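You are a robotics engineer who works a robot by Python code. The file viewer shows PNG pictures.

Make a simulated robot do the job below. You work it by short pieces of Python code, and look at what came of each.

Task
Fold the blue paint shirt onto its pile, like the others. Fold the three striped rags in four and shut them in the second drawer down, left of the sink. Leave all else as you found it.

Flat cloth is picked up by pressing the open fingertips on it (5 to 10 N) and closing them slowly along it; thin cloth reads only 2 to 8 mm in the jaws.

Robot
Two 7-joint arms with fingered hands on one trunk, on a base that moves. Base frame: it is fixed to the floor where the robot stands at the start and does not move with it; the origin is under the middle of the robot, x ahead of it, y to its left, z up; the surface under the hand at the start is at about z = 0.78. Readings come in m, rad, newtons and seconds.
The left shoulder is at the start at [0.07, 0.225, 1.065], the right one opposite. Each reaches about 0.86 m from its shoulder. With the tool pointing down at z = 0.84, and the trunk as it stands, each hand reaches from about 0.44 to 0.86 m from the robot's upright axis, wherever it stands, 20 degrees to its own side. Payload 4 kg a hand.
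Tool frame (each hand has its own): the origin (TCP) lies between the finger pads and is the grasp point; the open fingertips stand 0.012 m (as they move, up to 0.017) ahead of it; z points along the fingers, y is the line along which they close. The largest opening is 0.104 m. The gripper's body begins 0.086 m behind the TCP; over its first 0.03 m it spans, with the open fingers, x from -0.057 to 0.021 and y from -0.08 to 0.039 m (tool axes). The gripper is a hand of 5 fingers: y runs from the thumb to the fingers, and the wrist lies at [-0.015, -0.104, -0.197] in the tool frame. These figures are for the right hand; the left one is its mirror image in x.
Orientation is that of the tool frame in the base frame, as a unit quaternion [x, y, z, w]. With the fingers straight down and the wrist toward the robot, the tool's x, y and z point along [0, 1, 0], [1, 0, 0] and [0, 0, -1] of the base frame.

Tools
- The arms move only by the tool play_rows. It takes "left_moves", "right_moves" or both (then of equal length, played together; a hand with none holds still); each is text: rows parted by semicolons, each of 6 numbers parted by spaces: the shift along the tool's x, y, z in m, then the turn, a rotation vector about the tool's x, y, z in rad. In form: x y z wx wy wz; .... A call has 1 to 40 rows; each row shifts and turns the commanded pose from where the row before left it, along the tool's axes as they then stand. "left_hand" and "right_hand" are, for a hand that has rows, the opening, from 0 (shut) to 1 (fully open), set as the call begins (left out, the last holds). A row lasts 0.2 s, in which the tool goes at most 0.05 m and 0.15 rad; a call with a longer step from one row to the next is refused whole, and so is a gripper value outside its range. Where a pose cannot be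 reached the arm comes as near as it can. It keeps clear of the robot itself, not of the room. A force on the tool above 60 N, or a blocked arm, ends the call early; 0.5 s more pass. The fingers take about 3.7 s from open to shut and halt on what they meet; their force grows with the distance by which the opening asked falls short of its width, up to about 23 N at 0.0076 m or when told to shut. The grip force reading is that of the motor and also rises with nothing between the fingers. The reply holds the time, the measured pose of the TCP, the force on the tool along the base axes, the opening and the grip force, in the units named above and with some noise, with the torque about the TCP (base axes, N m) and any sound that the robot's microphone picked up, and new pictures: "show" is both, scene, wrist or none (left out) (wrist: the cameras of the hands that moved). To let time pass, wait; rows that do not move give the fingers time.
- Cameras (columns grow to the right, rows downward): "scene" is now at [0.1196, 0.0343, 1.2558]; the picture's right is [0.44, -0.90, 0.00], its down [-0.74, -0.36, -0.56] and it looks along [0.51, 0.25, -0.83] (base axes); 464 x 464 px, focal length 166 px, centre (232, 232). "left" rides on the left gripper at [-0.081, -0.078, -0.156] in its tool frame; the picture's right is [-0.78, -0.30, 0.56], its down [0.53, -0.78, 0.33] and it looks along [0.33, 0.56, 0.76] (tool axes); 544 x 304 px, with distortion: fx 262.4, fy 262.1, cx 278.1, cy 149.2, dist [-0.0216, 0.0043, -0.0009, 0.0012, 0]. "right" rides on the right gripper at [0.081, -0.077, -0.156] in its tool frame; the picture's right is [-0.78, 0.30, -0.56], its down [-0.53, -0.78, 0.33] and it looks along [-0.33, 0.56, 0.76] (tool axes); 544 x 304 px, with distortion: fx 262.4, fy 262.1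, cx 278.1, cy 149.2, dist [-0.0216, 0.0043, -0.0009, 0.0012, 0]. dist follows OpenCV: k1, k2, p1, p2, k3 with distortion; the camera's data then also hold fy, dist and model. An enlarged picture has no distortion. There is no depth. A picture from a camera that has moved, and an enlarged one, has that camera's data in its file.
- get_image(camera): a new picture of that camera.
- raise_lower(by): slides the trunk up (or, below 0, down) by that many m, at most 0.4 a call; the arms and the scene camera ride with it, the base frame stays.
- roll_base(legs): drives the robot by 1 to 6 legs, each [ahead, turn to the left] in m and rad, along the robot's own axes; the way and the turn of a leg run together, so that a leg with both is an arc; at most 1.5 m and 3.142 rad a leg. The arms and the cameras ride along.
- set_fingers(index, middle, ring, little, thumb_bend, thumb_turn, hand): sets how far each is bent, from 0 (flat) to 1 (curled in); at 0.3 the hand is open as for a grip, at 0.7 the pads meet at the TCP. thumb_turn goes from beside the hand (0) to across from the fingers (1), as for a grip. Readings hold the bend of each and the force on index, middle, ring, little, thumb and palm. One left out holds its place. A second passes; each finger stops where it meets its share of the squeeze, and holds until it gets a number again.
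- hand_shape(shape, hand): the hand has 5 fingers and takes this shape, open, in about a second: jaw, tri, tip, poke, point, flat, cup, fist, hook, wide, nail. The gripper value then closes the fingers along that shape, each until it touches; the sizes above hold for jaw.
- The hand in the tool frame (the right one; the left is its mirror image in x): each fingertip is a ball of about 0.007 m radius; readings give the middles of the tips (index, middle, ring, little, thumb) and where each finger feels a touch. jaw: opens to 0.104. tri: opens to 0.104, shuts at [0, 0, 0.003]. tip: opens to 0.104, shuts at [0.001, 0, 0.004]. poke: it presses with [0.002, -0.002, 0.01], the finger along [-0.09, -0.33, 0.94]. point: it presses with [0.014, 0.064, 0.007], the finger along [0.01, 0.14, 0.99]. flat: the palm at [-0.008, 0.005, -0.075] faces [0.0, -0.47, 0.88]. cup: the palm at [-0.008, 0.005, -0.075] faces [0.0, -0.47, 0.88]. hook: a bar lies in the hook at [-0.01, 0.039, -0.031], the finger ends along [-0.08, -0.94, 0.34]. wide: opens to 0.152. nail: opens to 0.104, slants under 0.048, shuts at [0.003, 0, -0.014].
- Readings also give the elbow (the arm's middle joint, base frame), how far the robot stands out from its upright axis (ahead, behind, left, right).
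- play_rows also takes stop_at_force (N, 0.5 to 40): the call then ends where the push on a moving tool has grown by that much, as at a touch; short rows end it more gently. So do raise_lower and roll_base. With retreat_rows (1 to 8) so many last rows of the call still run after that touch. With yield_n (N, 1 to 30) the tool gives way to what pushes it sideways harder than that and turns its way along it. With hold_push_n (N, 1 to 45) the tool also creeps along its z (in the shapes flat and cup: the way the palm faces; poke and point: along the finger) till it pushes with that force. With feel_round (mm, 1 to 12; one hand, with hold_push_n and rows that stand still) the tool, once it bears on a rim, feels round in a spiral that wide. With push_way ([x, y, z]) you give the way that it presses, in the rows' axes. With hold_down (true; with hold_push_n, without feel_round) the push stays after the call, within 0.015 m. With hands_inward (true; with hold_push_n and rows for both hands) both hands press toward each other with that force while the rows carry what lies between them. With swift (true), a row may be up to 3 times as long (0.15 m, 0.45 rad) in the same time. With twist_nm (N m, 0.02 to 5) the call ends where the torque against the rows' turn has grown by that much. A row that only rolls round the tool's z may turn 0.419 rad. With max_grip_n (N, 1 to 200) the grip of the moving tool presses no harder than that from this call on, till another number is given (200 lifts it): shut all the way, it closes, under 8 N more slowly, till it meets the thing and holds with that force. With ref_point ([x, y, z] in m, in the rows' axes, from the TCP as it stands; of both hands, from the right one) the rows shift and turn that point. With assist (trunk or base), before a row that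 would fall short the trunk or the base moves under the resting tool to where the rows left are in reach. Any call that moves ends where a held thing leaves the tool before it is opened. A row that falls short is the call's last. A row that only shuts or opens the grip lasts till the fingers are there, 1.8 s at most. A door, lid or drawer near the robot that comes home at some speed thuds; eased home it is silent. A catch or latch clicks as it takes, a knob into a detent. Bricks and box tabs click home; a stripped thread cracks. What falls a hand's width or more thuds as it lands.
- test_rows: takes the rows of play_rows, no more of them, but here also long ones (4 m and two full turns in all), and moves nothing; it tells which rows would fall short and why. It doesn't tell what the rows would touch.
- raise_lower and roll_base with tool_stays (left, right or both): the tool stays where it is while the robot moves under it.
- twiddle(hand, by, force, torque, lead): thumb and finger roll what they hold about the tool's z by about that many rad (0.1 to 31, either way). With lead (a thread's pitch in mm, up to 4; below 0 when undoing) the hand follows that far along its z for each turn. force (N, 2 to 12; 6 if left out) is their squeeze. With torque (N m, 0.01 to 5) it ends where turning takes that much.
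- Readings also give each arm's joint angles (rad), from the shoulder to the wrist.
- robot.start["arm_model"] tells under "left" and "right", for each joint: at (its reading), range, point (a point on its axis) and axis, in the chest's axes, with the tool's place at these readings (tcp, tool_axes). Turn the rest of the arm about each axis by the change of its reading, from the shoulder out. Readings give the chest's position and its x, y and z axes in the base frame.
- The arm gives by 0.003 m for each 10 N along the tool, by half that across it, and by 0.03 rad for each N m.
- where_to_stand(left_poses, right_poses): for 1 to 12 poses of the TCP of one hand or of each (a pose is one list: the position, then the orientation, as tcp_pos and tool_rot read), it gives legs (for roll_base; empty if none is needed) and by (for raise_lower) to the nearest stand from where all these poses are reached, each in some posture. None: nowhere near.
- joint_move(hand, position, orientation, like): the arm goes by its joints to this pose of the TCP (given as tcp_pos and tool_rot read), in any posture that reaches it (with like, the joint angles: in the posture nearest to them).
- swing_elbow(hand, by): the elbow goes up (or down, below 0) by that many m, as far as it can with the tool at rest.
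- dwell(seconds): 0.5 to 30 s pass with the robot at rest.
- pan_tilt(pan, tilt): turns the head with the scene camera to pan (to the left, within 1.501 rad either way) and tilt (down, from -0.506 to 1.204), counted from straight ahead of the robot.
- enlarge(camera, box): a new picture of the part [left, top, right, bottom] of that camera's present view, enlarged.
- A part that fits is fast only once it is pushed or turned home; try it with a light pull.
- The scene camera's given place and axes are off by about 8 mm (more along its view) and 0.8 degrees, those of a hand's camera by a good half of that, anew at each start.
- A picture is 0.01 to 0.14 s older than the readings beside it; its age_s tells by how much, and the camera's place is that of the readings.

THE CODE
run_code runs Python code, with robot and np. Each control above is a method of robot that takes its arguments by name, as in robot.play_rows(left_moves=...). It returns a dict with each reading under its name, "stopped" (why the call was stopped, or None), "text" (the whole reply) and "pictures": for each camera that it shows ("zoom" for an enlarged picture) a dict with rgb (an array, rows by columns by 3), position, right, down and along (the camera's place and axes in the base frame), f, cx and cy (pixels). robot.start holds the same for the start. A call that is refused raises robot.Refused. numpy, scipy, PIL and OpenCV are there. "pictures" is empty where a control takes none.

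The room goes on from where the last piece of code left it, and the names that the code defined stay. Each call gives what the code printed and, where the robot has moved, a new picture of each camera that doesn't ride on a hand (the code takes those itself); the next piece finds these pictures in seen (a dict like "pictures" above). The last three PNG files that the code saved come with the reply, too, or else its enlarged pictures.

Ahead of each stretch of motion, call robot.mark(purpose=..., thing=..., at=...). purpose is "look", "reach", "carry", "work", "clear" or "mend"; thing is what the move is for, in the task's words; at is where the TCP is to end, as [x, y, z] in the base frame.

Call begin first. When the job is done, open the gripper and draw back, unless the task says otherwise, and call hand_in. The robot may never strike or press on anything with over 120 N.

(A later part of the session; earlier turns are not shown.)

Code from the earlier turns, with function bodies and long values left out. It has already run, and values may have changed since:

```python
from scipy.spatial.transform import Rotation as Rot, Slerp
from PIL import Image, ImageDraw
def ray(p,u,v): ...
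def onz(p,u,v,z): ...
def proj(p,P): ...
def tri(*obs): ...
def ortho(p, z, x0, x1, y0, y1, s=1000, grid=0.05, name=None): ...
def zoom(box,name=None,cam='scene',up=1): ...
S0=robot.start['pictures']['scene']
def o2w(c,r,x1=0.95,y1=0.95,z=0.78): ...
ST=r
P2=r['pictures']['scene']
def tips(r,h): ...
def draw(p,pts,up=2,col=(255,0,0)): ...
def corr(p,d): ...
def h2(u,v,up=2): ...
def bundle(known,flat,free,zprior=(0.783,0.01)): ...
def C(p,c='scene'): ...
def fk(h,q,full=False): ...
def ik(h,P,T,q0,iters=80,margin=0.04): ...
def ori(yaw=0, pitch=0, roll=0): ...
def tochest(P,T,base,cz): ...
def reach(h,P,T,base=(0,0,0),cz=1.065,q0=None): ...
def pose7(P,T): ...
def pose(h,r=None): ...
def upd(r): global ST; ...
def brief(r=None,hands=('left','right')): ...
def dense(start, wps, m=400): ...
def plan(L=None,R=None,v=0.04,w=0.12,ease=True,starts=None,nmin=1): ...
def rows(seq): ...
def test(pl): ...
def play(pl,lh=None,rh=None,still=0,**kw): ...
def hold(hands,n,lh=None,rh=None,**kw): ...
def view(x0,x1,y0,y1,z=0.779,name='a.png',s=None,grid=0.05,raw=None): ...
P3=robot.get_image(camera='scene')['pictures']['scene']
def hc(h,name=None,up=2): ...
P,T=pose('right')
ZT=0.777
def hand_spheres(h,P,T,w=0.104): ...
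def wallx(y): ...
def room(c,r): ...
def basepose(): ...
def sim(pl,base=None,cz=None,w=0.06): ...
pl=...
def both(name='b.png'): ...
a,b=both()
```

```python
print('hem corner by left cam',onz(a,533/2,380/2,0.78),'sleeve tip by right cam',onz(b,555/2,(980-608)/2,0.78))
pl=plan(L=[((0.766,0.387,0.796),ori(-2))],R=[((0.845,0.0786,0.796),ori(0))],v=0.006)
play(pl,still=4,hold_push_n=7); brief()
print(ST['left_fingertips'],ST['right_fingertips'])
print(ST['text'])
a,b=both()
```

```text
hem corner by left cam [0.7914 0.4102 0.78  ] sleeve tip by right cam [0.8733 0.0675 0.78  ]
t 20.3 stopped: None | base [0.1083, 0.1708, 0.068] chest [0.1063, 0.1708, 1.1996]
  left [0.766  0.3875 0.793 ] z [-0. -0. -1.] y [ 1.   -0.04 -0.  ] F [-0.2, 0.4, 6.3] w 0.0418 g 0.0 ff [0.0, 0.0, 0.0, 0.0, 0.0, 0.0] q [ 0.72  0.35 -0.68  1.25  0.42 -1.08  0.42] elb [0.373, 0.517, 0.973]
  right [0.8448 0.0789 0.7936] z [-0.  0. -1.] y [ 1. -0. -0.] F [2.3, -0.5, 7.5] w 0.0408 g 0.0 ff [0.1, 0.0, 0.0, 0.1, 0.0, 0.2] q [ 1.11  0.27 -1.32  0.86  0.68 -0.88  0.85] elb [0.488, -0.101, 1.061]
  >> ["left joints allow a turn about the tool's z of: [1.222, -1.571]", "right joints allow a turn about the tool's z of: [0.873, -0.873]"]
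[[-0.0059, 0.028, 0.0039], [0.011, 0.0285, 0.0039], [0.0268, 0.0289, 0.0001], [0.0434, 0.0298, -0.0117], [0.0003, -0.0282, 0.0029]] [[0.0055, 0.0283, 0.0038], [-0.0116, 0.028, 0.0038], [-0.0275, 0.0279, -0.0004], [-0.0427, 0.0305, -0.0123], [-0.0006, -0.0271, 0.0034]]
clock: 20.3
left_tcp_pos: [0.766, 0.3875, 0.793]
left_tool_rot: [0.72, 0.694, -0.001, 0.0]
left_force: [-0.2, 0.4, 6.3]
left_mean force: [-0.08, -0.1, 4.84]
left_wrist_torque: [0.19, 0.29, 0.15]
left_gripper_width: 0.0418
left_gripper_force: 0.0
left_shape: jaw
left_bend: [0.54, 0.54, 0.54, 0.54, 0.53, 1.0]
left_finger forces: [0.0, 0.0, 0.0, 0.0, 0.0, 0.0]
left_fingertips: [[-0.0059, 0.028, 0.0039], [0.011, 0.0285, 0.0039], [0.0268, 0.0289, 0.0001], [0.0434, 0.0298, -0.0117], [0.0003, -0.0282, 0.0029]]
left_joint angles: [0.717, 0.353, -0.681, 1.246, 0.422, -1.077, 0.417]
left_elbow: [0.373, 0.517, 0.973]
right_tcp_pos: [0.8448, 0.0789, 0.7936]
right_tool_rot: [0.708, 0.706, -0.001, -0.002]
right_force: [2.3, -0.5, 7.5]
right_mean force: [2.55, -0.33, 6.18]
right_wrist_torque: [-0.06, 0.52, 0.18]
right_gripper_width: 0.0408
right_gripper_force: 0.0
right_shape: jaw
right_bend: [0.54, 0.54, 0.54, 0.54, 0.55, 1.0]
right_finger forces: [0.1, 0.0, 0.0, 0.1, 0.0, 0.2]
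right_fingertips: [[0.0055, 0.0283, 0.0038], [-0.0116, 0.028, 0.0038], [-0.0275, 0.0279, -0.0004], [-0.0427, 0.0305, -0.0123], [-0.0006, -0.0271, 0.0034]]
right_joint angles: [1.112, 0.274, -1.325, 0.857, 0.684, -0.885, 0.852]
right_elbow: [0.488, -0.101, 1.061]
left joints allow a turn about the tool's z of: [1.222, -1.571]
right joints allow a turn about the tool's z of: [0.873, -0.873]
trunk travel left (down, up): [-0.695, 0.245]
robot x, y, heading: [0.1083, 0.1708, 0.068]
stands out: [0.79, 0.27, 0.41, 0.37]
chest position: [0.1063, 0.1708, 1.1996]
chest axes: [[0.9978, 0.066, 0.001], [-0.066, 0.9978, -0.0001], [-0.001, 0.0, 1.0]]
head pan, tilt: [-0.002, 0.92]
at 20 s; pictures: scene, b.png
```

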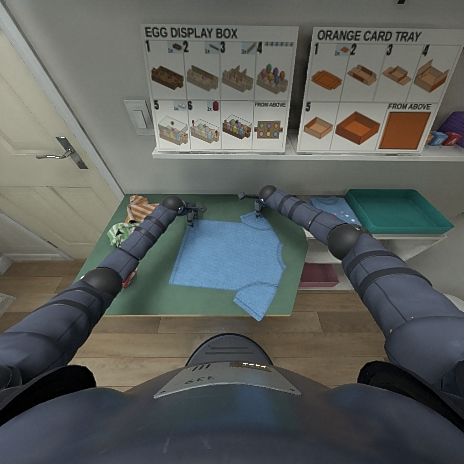

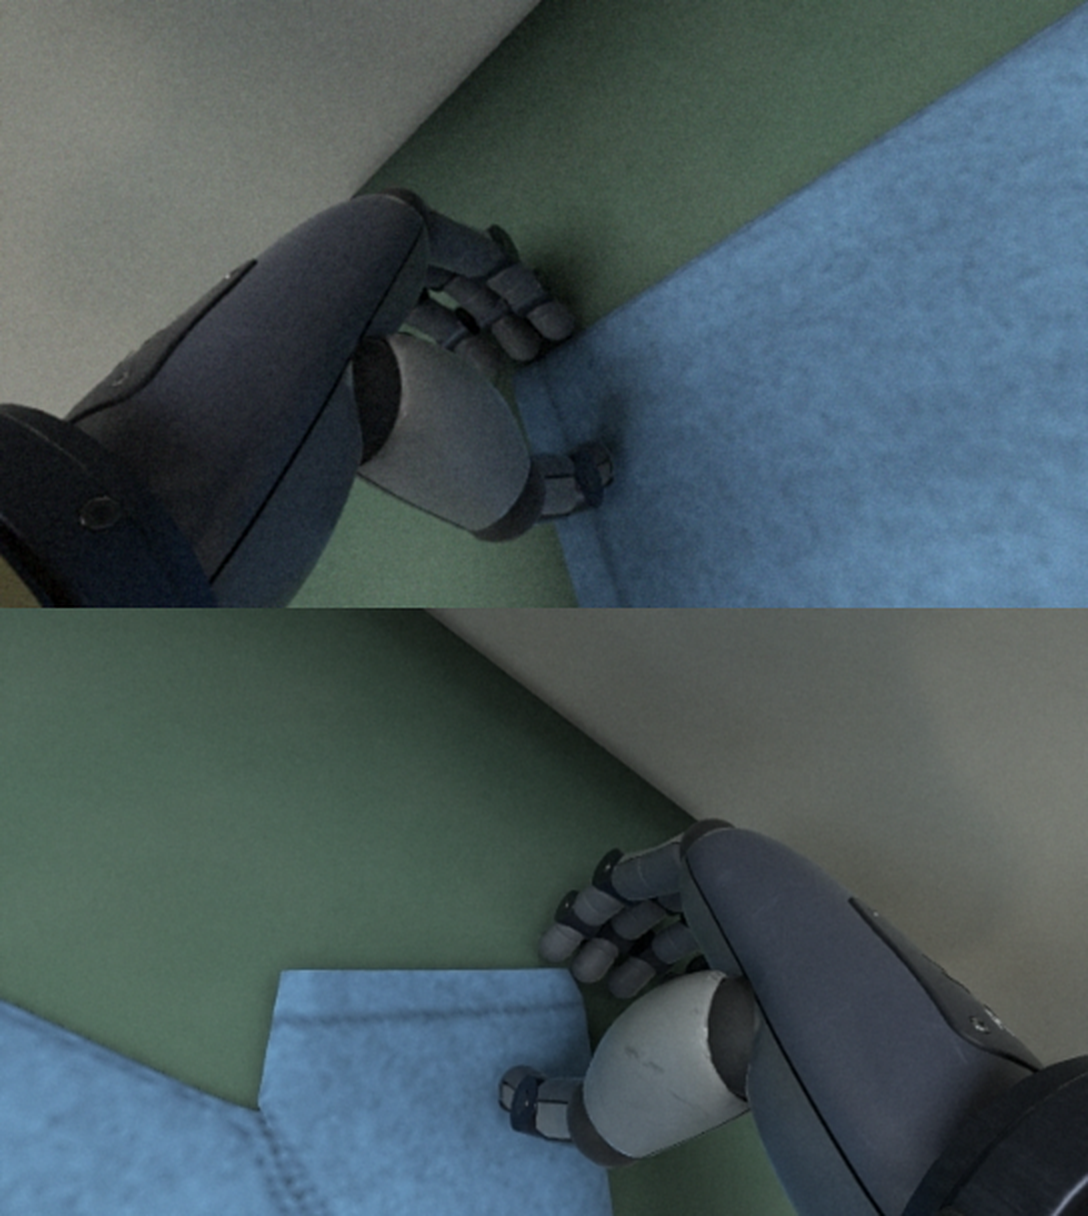

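```python
robot.mark(purpose='work',thing='blue paint shirt',at=[0.745,0.388,0.793])
def tilt_about(h,Tn,c):
    P,T=pose(h);c=np.array(c);return (P+T@c-Tn@c,Tn)
pl=plan(L=[tilt_about('left',ori(-2,-3.5),[0,-0.028,0.012])],R=[tilt_about('right',ori(0,-3.5),[0,-0.028,0.012])],w=0.03)
play(pl,still=3,hold_push_n=7); brief()
print(ST['left_fingertips'],ST['right_fingertips'])
print(ST['left_wrist_torque'],ST['right_wrist_torque'])
print(tips(ST,'left'),tips(ST,'right'))
def hz(h,box=None,name=None):
    box=box or ([230,125,350,285] if h=='left' else [220,125,340,285])
    z=robot.enlarge(camera=h,box=box)['pictures']['zoom']
    if name: Image.fromarray(z['rgb']).save(name)
    return C(z,h)
def pinchpics(name='b.png',gain=1.5):
    a=hz('left',[180,110,400,290]);b=hz('right',[160,110,380,290])
    im=np.vstack([a['rgb'],b['rgb']]).astype(float)*gain
    Image.fromarray(np.clip(im,0,255).astype(np.uint8)).resize((im.shape[1]*2,im.shape[0]*2),Image.LANCZOS).save(name);return a,b
a,b=pinchpics()
```

```text
t 22.2 stopped: None | base [0.1083, 0.1708, 0.068] chest [0.1055, 0.1707, 1.1996]
  left [0.7673 0.3872 0.7936] z [-0.05  0.01 -1.  ] y [ 1.   -0.03 -0.05] F [-2.3, 1.5, 7.9] w 0.0425 g 0.0 ff [7.6, 0.1, 0.1, 0.1, 0.0, 0.1] q [ 0.75  0.33 -0.68  1.2   0.44 -1.11  0.4 ] elb [0.383, 0.51, 0.979]
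  right [0.8451 0.0786 0.794 ] z [-0.05  0.   -1.  ] y [ 1.    0.01 -0.05] F [-0.4, -0.1, 7.4] w 0.0406 g 0.1 ff [4.3, 0.5, 0.1, 0.1, 0.1, 0.1] q [ 1.13  0.25 -1.31  0.79  0.75 -0.9   0.77] elb [0.491, -0.091, 1.065]
  >> ["left joints allow a turn about the tool's z of: [1.222, -1.396]", "right joints allow a turn about the tool's z of: [0.698, -0.698]"]
[[-0.0064, 0.0267, 0.0047], [0.011, 0.0285, 0.0039], [0.0268, 0.0289, 0.0001], [0.0434, 0.0298, -0.0117], [-0.0012, -0.0289, 0.0036]] [[0.0064, 0.0273, 0.0038], [-0.0116, 0.028, 0.0038], [-0.0275, 0.0279, -0.0004], [-0.0427, 0.0305, -0.0123], [0.0002, -0.029, 0.003]]
[-0.16, -0.3, 0.14] [0.12, 0.17, -0.09]
[[0.7935 0.3799 0.7876]
 [0.7959 0.3973 0.7884]
 [0.7971 0.413  0.7922]
 [0.7991 0.4295 0.8041]
 [0.7382 0.387  0.7914]] [[0.8721 0.0852 0.789 ]
 [0.873  0.0672 0.7888]
 [0.8732 0.0513 0.793 ]
 [0.8764 0.0361 0.8047]
 [0.816  0.0786 0.7924]]
at 22 s; pictures: scene, b.png
```

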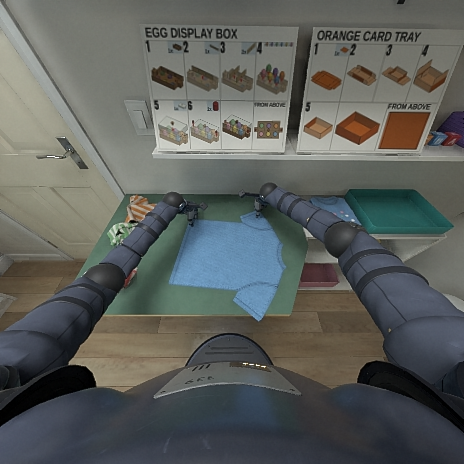

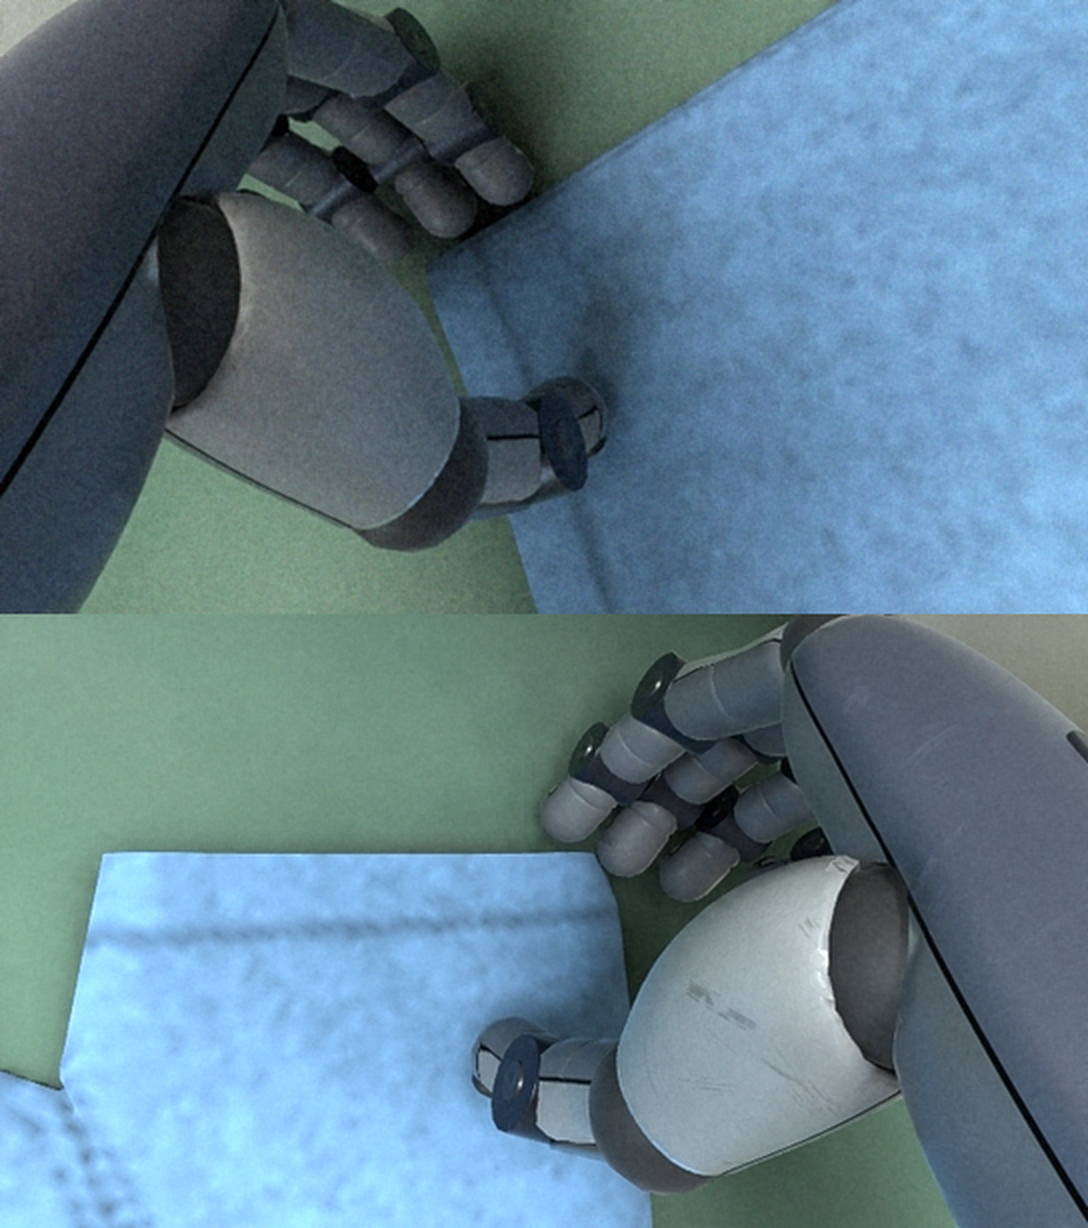

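```python
PL,_=pose('left');PR,_=pose('right')
pl=plan(L=[(PL+[-0.018,0.0006,-0.0005],ori(-2,-2))],R=[(PR+[-0.018,0,-0.0003],ori(0,-2.5))],v=0.003,ease=False)
play(pl,lh=0,rh=0,still=4,hold_push_n=7); brief()
print(ST['left_fingertips'],ST['right_fingertips'])
a,b=pinchpics()
```

```text
t 24.9 stopped: None | base [0.1082, 0.1708, 0.068] chest [0.1059, 0.1703, 1.1995]
  left [0.7483 0.3873 0.7936] z [-0.04  0.   -1.  ] y [ 1.   -0.03 -0.04] F [3.2, -1.1, 6.6] w 0.0 g 23.3 ff [0.0, 0.7, 0.0, 0.0, 0.0, 0.0] q [ 0.7   0.37 -0.68  1.31  0.43 -1.14  0.43] elb [0.367, 0.522, 0.97]
  right [0.8272 0.0765 0.7939] z [-0.05 -0.   -1.  ] y [ 1.   -0.   -0.05] F [-1.3, -1.8, 6.5] w 0.0 g 23.4 ff [0.1, 3.0, 0.0, 0.0, 0.0, 0.0] q [ 1.1   0.31 -1.32  0.94  0.7  -0.95  0.86] elb [0.484, -0.113, 1.059]
  >> ["left joints allow a turn about the tool's z of: [1.396, -1.571]", "right joints allow a turn about the tool's z of: [0.873, -0.873]"]
[[-0.0064, 0.0034, 0.0041], [0.0111, 0.0014, 0.0049], [0.0262, -0.0001, 0.0012], [0.0429, 0.0017, -0.0121], [0.0001, -0.0078, 0.0043]] [[0.0067, 0.0064, 0.005], [-0.0082, 0.0025, 0.0052], [-0.0271, -0.0008, 0.0013], [-0.043, 0.0019, -0.0121], [0.0017, -0.0072, 0.0038]]
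at 25 s; pictures: scene, b.png
```

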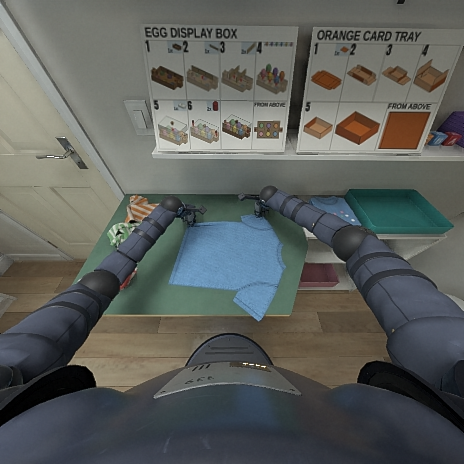

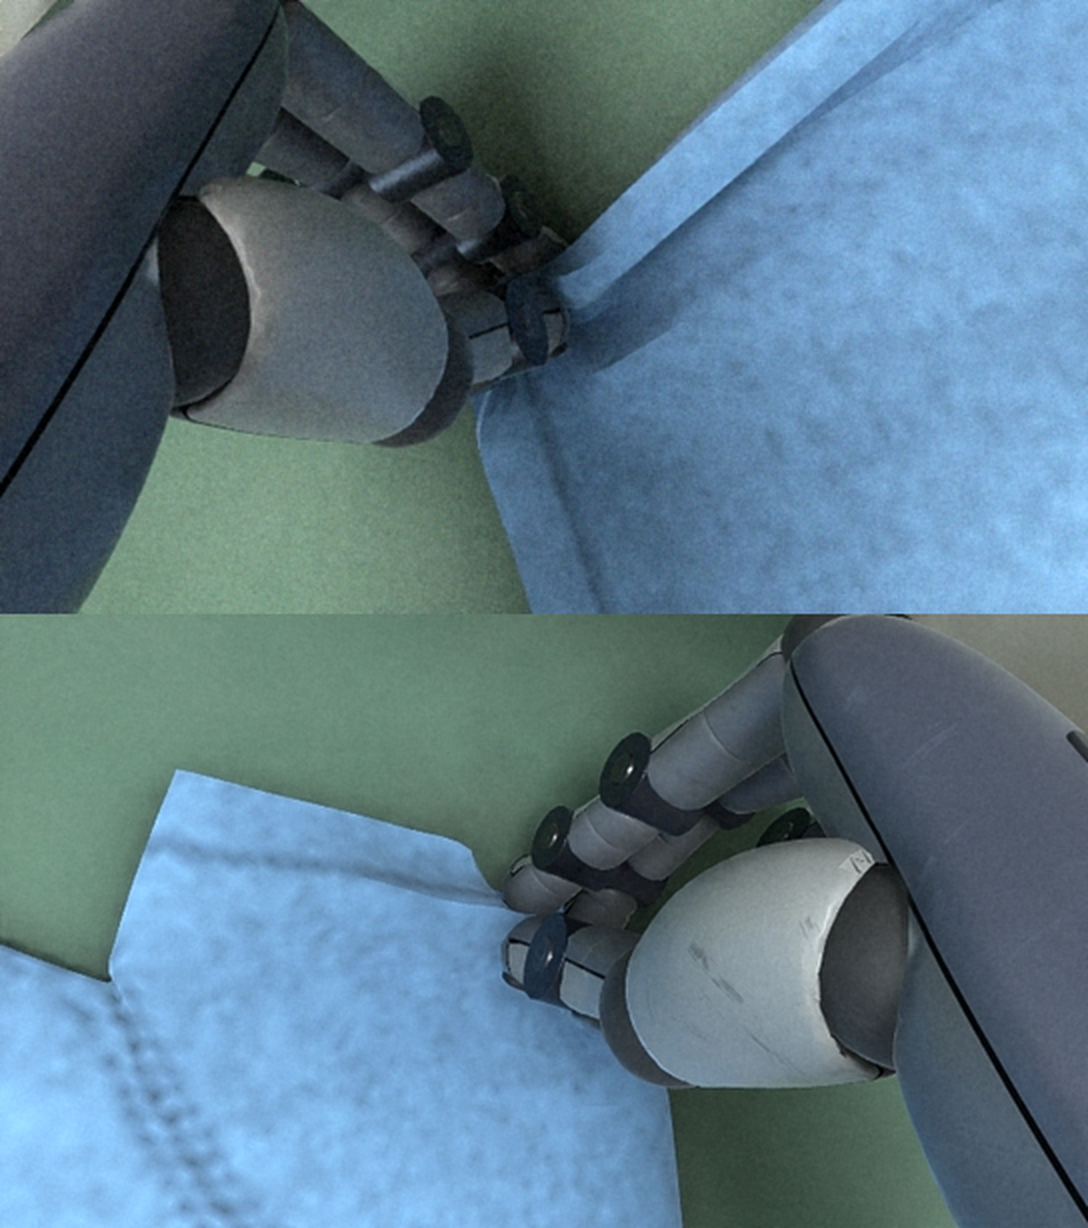

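```python
v=view(0.4,0.95,-0.08,0.48,name='a.png')
PL,_=pose('left');PR,_=pose('right')
robot.mark(purpose='work',thing='blue paint shirt',at=[0.735,0.388,0.825])
pl=plan(L=[((0.746,0.3875,0.808),ori(-2,-1)),((0.732,0.388,0.826),ori(-2,2))],R=[((0.824,0.077,0.815),ori(0,-1)),((0.795,0.078,0.85),ori(0,4))],v=0.015)
sim(pl)
play(pl); brief()
a,b=pinchpics()
v=view(0.4,0.95,-0.08,0.48,name='d.png',raw='c.png')
Image.open('a.png').save('a.png');Image.open('b.png').save('b.png')
```

```text
left err 0.0003 at 4/6 {'wall': (0.165, 0, 5), 'shelf': (0.096, 2, 11), 'tips': (0.003, 0, 0), 'table': (0.035, 0, 4)} q end [ 0.64  0.44 -0.65  1.51  0.4  -1.18  0.49]
right err 0.0003 at 6/6 {'wall': (0.107, 0, 4), 'shelf': (0.048, 2, 11), 'tips': (0.003, 0, 0), 'table': (0.036, 0, 4)} q end [ 1.1   0.48 -1.32  1.35  0.55 -1.09  1.07]
hands apart 0.087 at row 6 (12,12)
t 29.2 stopped: None | base [0.1083, 0.1708, 0.068] chest [0.1076, 0.1708, 1.1995]
  left [0.7327 0.3893 0.8223] z [ 0.03 -0.01 -1.  ] y [ 1.   -0.04  0.03] F [0.2, -0.3, -1.3] w 0.0 g 22.6 ff [0.0, 0.0, 0.0, 0.1, 0.0, 0.1] q [ 0.63  0.44 -0.65  1.5   0.4  -1.18  0.48] elb [0.346, 0.542, 0.964]
  right [0.7954 0.0794 0.8464] z [ 0.06  0.   -1.  ] y [ 1.   -0.    0.06] F [3.0, -0.4, 1.8] w 0.0 g 22.6 ff [0.1, 0.0, 0.1, 0.1, 0.1, 0.0] q [ 1.09  0.48 -1.3   1.35  0.55 -1.1   1.06] elb [0.471, -0.164, 1.064]
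  >> ["left joints allow a turn about the tool's z of: [1.745, -2.094]", "right joints allow a turn about the tool's z of: [1.571, -1.571]"]
at 29 s; pictures: scene, d.png, a.png, b.png
```

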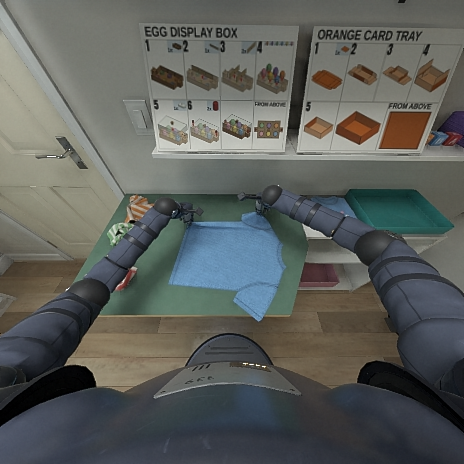

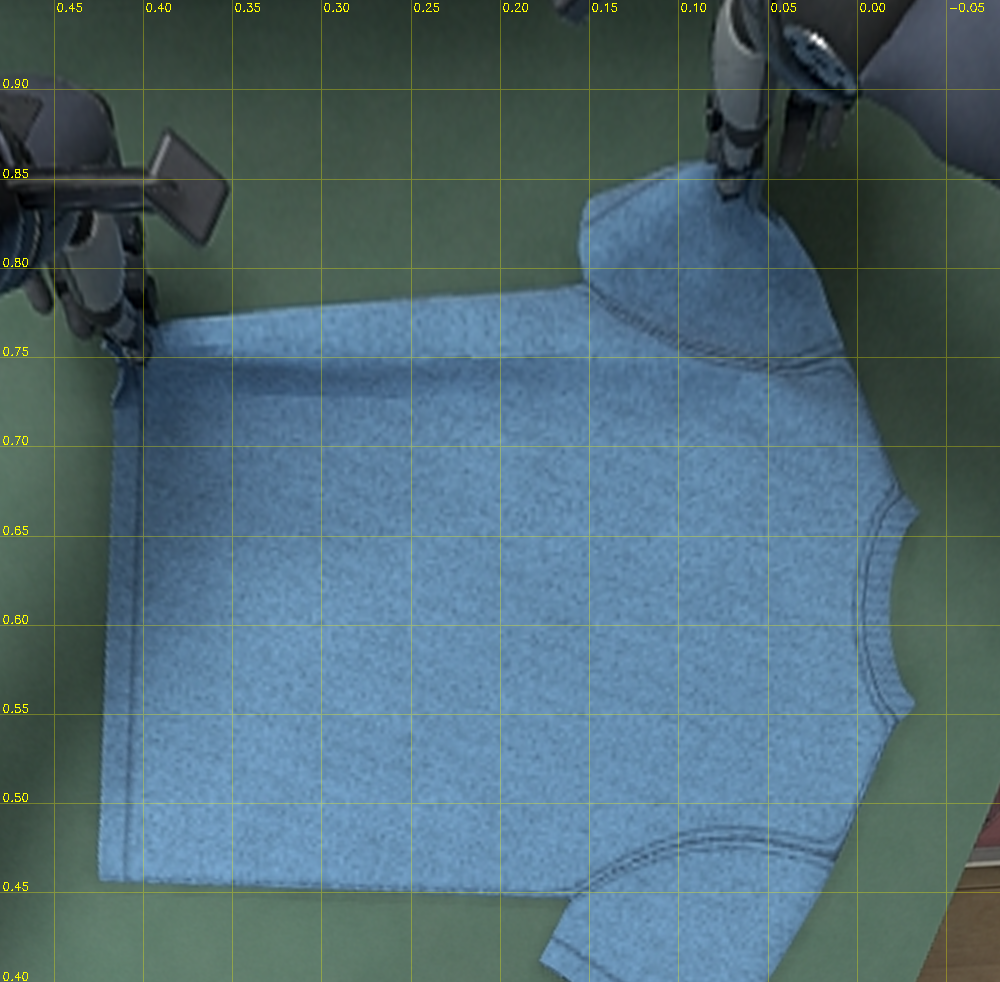

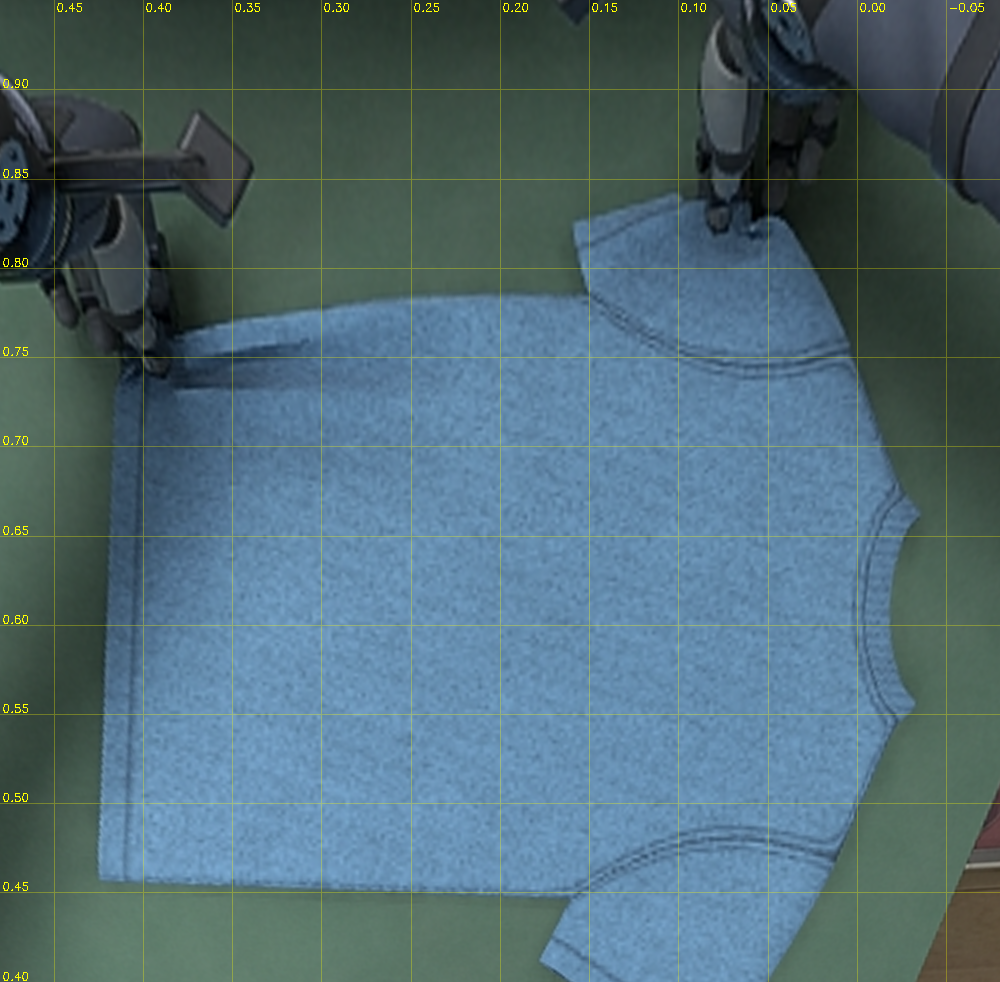

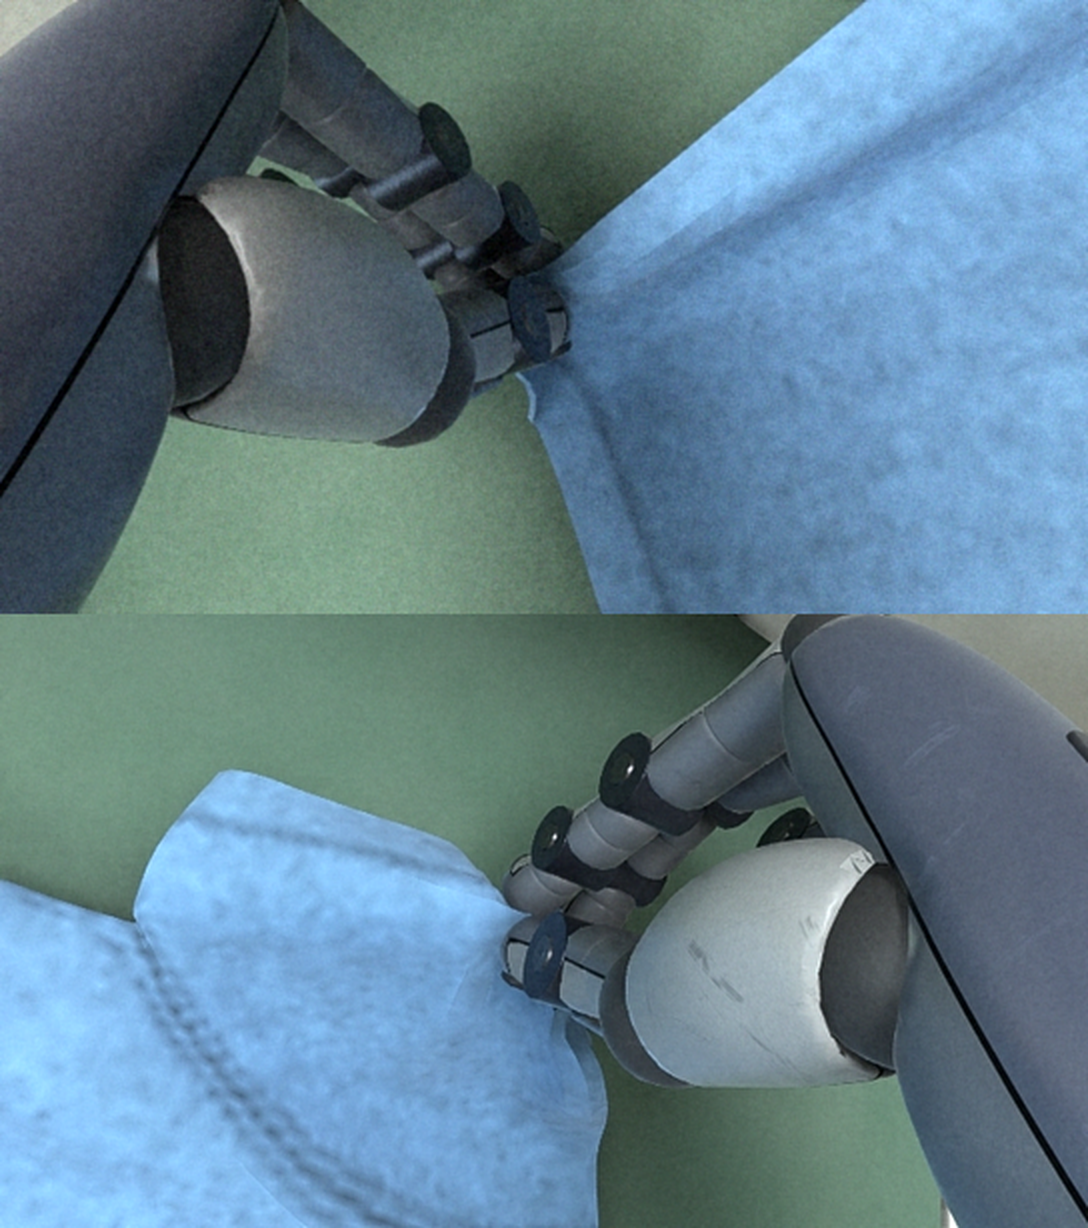

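```python
ZT=0.781
robot.mark(purpose='work',thing='blue paint shirt',at=[0.672,0.39,0.812])
pl=plan(L=[((0.718,0.390,0.829),ori(-2,8)),((0.700,0.391,0.828),ori(-2,16)),((0.684,0.392,0.820),ori(-2,24)),((0.674,0.392,0.812),ori(-2,30))],
        R=[((0.745,0.080,0.888),ori(0,10)),((0.68,0.082,0.895),ori(0,17)),((0.615,0.085,0.862),ori(0,24)),((0.578,0.087,0.815),ori(0,28))],v=0.022)
sim(pl,w=0.0);test(pl)
play(pl); brief()
a,b=pinchpics()
v=view(0.35,0.85,-0.08,0.48,name='a.png',raw='c.png')
```

```text
left err 0.0003 at 14/14 {'wall': (0.199, 0, 5), 'shelf': (0.111, 0, 11), 'tips': (0.015, 14, 3), 'table': (0.035, 14, 8)} q end [ 0.14  0.52 -0.52  1.84 -0.2  -0.7   0.8 ]
right err 0.0001 at 10/14 {'wall': (0.158, 0, 4), 'shelf': (0.068, 0, 11), 'tips': (0.018, 14, 3), 'table': (0.041, 14, 8)} q end [ 0.68  0.69 -1.58  2.11 -0.45 -1.5   1.67]
hands apart 0.086 at row 4 (12,12)
14 rows; test: every row is in reach
left fingertips at the last pose, as now bent (base frame): [[0.679, 0.385, 0.811], [0.678, 0.4, 0.809], [0.675, 0.418, 0.811], [0.671, 0.435, 0.824], [0.669, 0.391, 0.805]]
right fingertips at the last pose, as now bent (base frame): [[0.585, 0.094, 0.813], [0.584, 0.078, 0.812], [0.578, 0.059, 0.814], [0.573, 0.043, 0.826], [0.574, 0.088, 0.808]]
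t 32.7 stopped: None | base [0.1083, 0.1708, 0.068] chest [0.1075, 0.1708, 1.1994]
  left [0.6737 0.3922 0.812 ] z [ 0.5  -0.01 -0.87] y [ 0.87 -0.03  0.5 ] F [-0.5, -1.2, -0.4] w 0.0 g 23.1 ff [0.1, 0.0, 0.1, 0.1, 0.0, 0.1] q [ 0.15  0.52 -0.53  1.84 -0.2  -0.7   0.81] elb [0.212, 0.56, 0.915]
  right [0.5778 0.0863 0.8141] z [ 0.47 -0.01 -0.88] y [0.88 0.01 0.47] F [1.2, -0.6, 1.2] w 0.0 g 23.5 ff [0.0, 0.1, 0.0, 0.1, 0.0, 0.0] q [ 0.68  0.7  -1.58  2.11 -0.46 -1.5   1.66] elb [0.373, -0.234, 0.993]
  >> ["left joints allow a turn about the tool's z of: [1.047, -1.047]", "right joints allow a turn about the tool's z of: [1.571, -1.92]"]
at 33 s; pictures: scene, b.png, c.png, a.png
```

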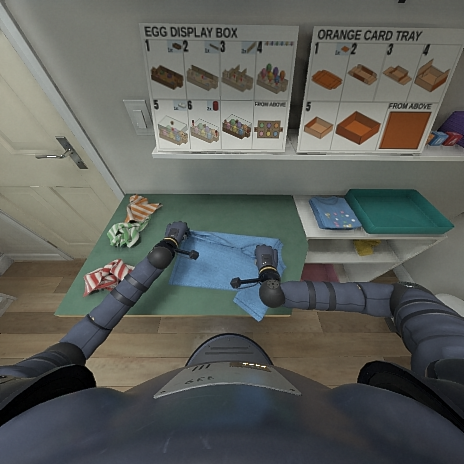

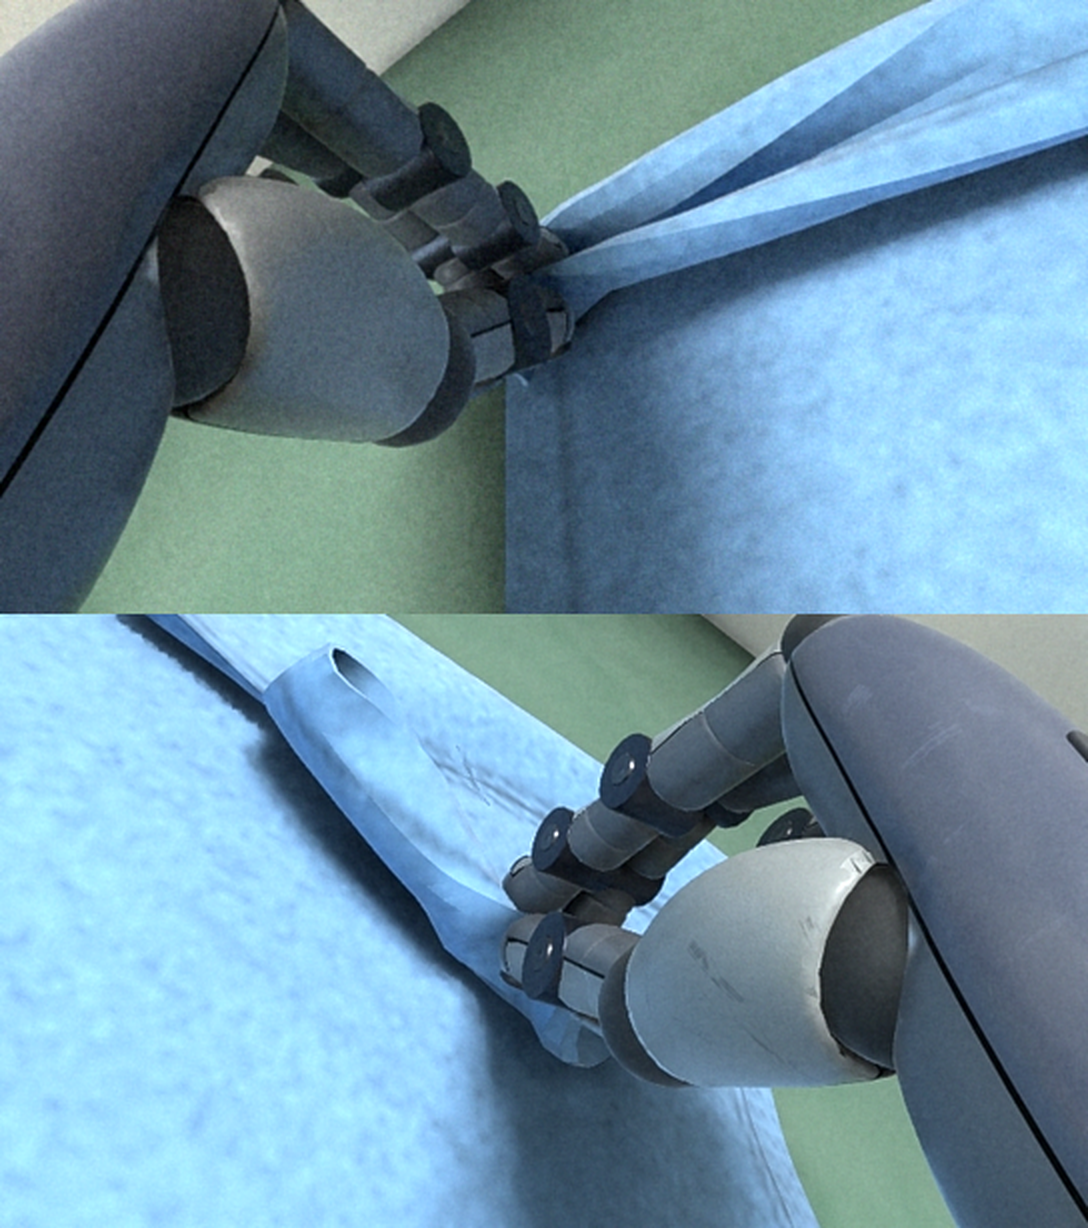

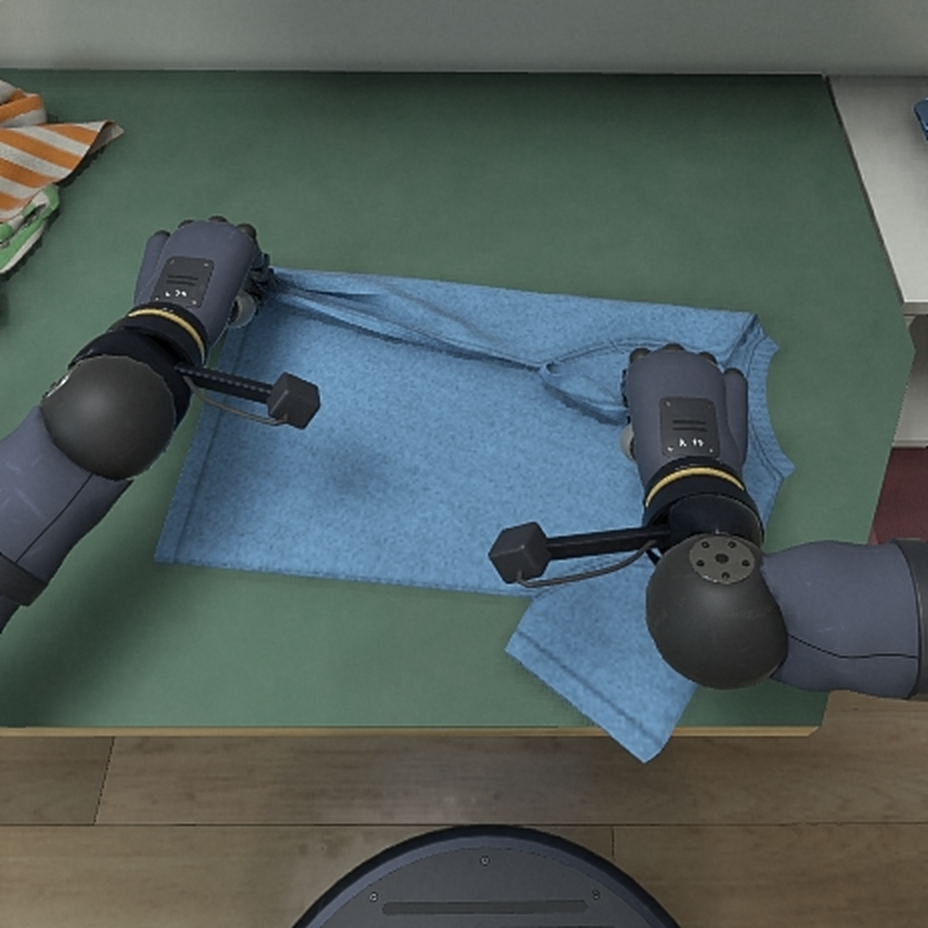

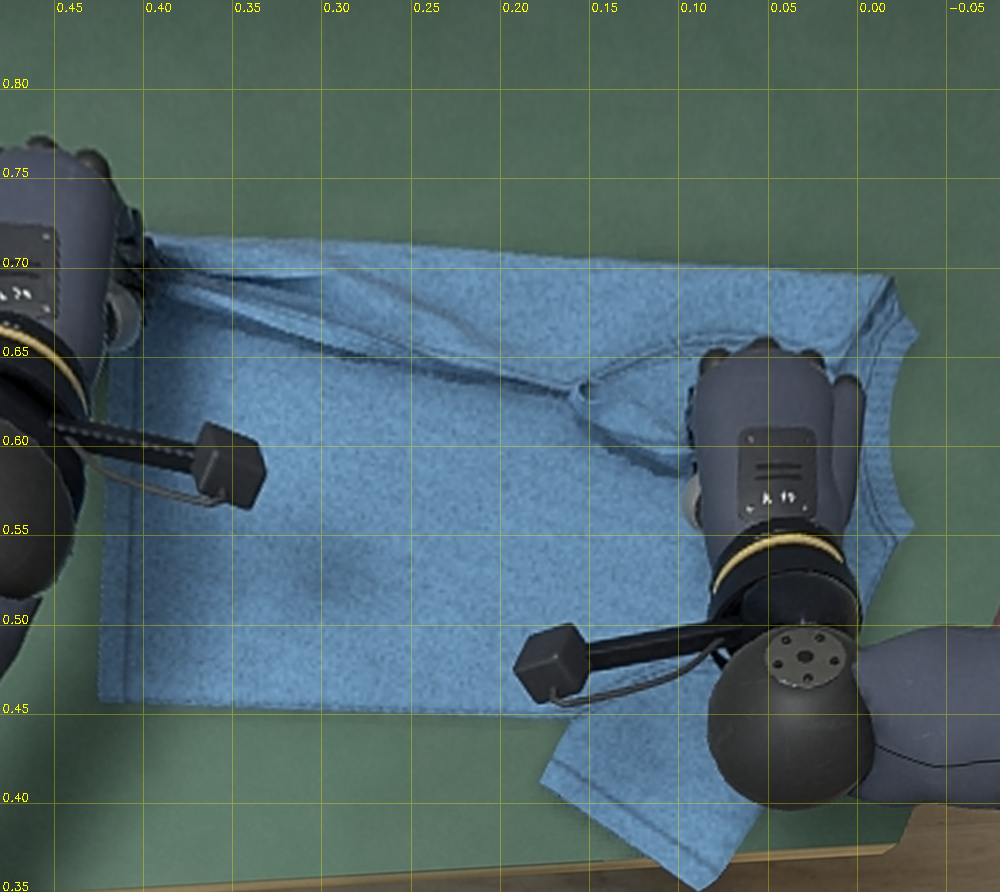

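```python
robot.mark(purpose='clear',thing='blue paint shirt',at=[0.655,0.392,0.812])
pl=plan(L=[((0.652,0.393,0.813),ori(-2,26))],R=[((0.556,0.087,0.814),ori(0,25))],v=0.005,ease=False)
play(pl,lh=0.42,rh=0.42,still=1); brief()
a,b=pinchpics()
print(tips(ST,'left'),tips(ST,'right'))
```

```text
t 34.8 stopped: None | base [0.1083, 0.1708, 0.068] chest [0.1074, 0.1706, 1.1994]
  left [0.6513 0.3927 0.8129] z [ 0.44 -0.02 -0.9 ] y [ 0.9  -0.03  0.44] F [-0.3, -0.5, 0.0] w 0.0427 g 0.1 ff [0.0, 0.1, 0.0, 0.0, 0.0, 0.0] q [ 0.13  0.57 -0.54  1.92 -0.13 -0.79  0.78] elb [0.205, 0.572, 0.921]
  right [0.5563 0.0867 0.8142] z [ 0.43  0.01 -0.9 ] y [0.9  0.   0.43] F [1.1, -1.3, 2.6] w 0.0432 g 0.0 ff [0.1, 0.2, 0.0, 0.0, 0.0, 0.1] q [ 0.67  0.71 -1.59  2.17 -0.43 -1.53  1.67] elb [0.369, -0.237, 0.993]
  >> ["left joints allow a turn about the tool's z of: [1.047, -1.222]", "right joints allow a turn about the tool's z of: [1.571, -1.92]"]
[[0.6783 0.3868 0.8213]
 [0.6797 0.4024 0.8218]
 [0.6792 0.4201 0.8257]
 [0.6758 0.435  0.8375]
 [0.6252 0.3944 0.797 ]] [[0.5844 0.0925 0.8234]
 [0.5842 0.0761 0.8223]
 [0.5825 0.0594 0.8265]
 [0.5795 0.0442 0.8379]
 [0.5304 0.0863 0.7984]]
at 35 s; pictures: scene, b.png
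```

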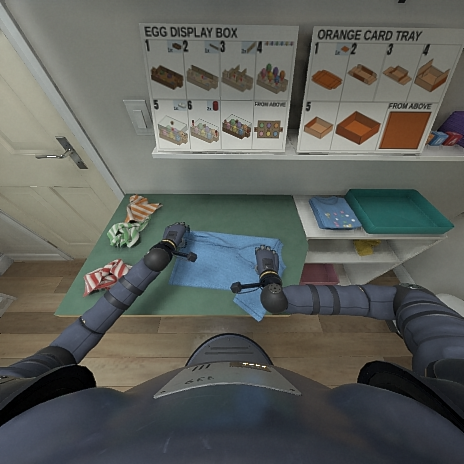

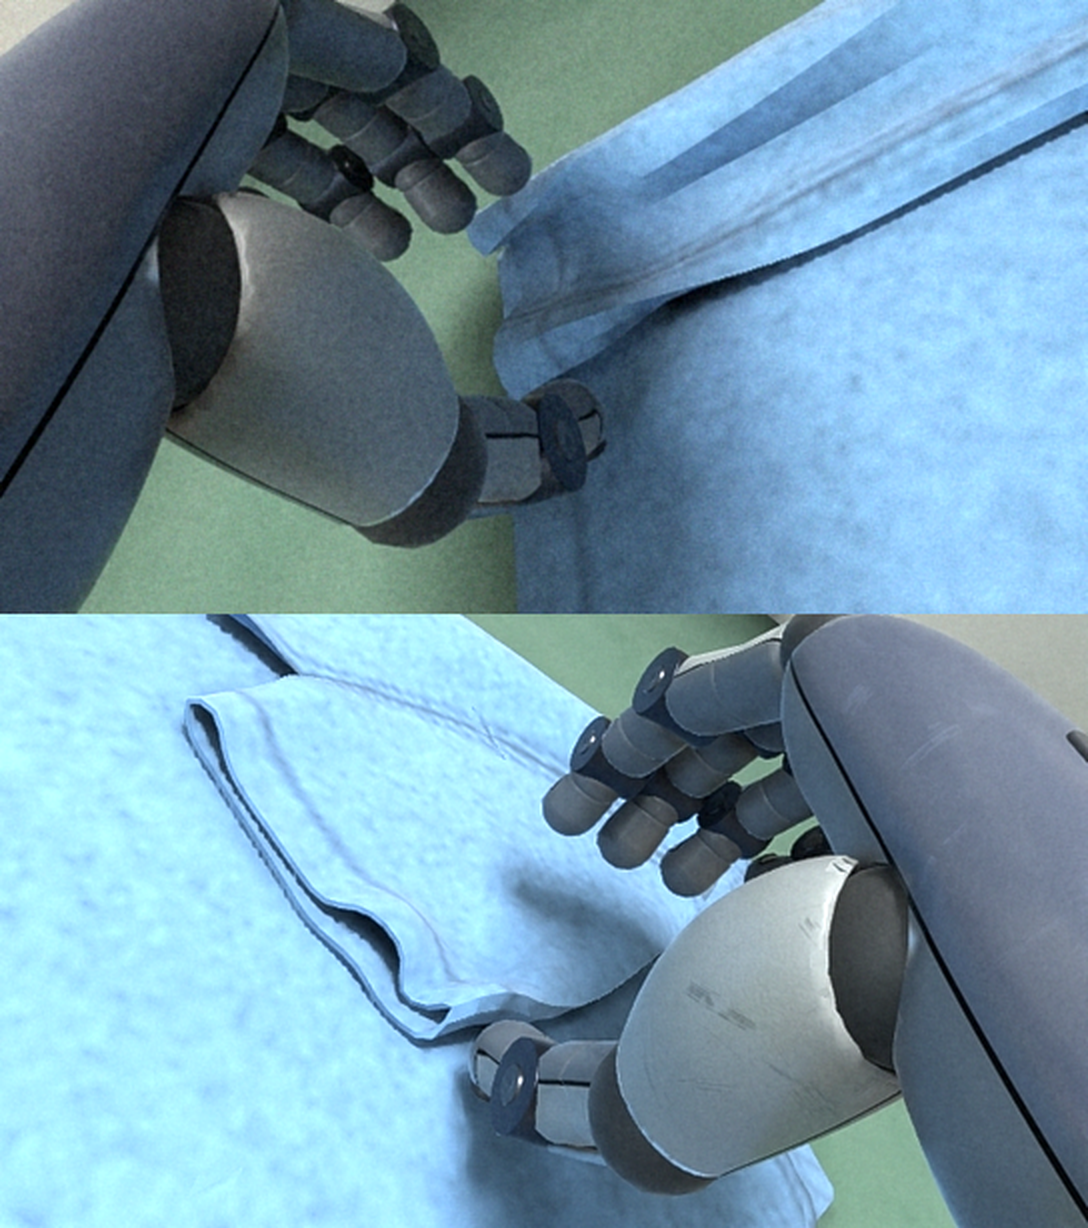

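```python
pl=plan(L=[((0.62,0.394,0.835),ori(-2,20)),((0.53,0.398,0.845),ori(-2,8)),((0.481,0.399,0.81),ori(-2,2.5))],
        R=[((0.535,0.088,0.835),ori(2,18)),((0.44,0.103,0.845),ori(8,7)),((0.391,0.113,0.81),ori(8,2.5))],v=0.035)
sim(pl,w=0.04);r=test(pl)
```

```text
left err 0.0002 at 8/8 {'wall': (0.291, 0, 5), 'shelf': (0.21, 1, 7), 'tips': (0.007, 0, 3), 'table': (0.042, 0, 8)} q end [-0.08  0.81 -0.52  2.34  0.16 -1.25  0.8 ]
right err 0.0068 at 6/8 {'wall': (0.403, 0, 4), 'shelf': (0.287, 1, 6), 'tips': (0.009, 0, 3), 'table': (0.044, 0, 8)} q end [ 0.58  0.63 -1.68  2.46 -0.18 -1.79  1.55]
hands apart 0.095 at row 8 (12,12)
8 rows; test: right hand would fall short: row 7, 8 (row 7: the arm would meet the robot's body; short by 0.018 m and 0.017 rad; the last pose is in reach with the trunk moved by 0.05 m; with assist the robot looks for a place from which the rows are in reach)
left fingertips at the last pose, as now bent (base frame): [[0.51, 0.391, 0.808], [0.511, 0.408, 0.808], [0.512, 0.425, 0.812], [0.513, 0.44, 0.824], [0.452, 0.399, 0.806]]
right fingertips at the last pose, as now bent (base frame): [[0.419, 0.123, 0.808], [0.421, 0.106, 0.808], [0.423, 0.09, 0.812], [0.427, 0.075, 0.824], [0.361, 0.109, 0.807]]
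at 35 s; pictures: scene
```

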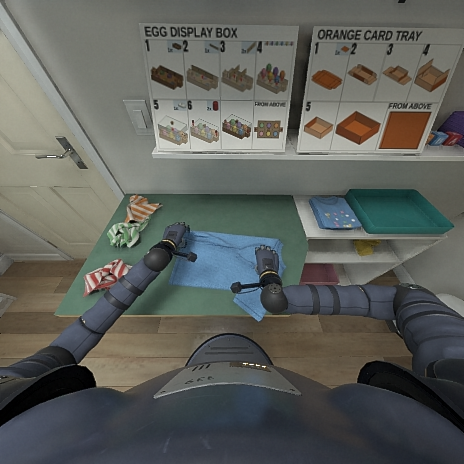

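```python
robot.mark(purpose='clear',thing='blue paint shirt',at=[0.651,0.393,0.873])
upd(robot.raise_lower(by=0.06)); brief()
v=view(0.32,0.8,-0.08,0.48,z=0.783,name='a.png',raw='c.png')
pl=plan(L=[((0.54,0.398,0.855),ori(-2,10)),((0.481,0.399,0.81),ori(-2,2.5))],
        R=[((0.45,0.103,0.855),ori(6,9)),((0.391,0.113,0.81),ori(8,2.5))],v=0.035)
sim(pl,w=0.04);r=test(pl)
```

```text
t 36.1 stopped: None | base [0.1083, 0.1708, 0.068] chest [0.1077, 0.1708, 1.2601]
  left [0.6512 0.3926 0.8723] z [ 0.44 -0.02 -0.9 ] y [ 0.9  -0.03  0.44] F [-1.2, -1.3, 0.0] w 0.0425 g 0.1 ff [0.1, 0.0, 0.0, 0.1, 0.1, 0.0] q [ 0.13  0.57 -0.54  1.92 -0.13 -0.79  0.78] elb [0.204, 0.572, 0.981]
  right [0.5562 0.0873 0.8741] z [ 0.43  0.01 -0.9 ] y [0.9  0.   0.43] F [2.2, -1.2, 0.5] w 0.0432 g 0.0 ff [0.0, 0.0, 0.0, 0.1, 0.0, 0.0] q [ 0.68  0.71 -1.6   2.17 -0.43 -1.53  1.67] elb [0.37, -0.237, 1.054]
left err 0.0002 at 7/7 {'wall': (0.291, 0, 5), 'shelf': (0.168, 0, 7), 'tips': (0.015, 7, 3), 'table': (0.052, 7, 4)} q end [-0.14  0.75 -0.56  2.19  0.05 -1.08  0.8 ]
right err 0.0003 at 1/7 {'wall': (0.403, 0, 4), 'shelf': (0.258, 0, 4), 'tips': (0.015, 7, 3), 'table': (0.052, 7, 4)} q end [ 0.51  0.65 -1.72  2.29 -0.27 -1.62  1.61]
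hands apart 0.095 at row 7 (12,12)
7 rows; test: every row is in reach
left fingertips at the last pose, as now bent (base frame): [[0.511, 0.391, 0.808], [0.511, 0.408, 0.808], [0.512, 0.425, 0.812], [0.513, 0.44, 0.824], [0.452, 0.399, 0.806]]
right fingertips at the last pose, as now bent (base frame): [[0.419, 0.122, 0.808], [0.421, 0.106, 0.808], [0.423, 0.09, 0.812], [0.427, 0.074, 0.824], [0.361, 0.109, 0.806]]
at 36 s; pictures: scene, c.png, a.png
```

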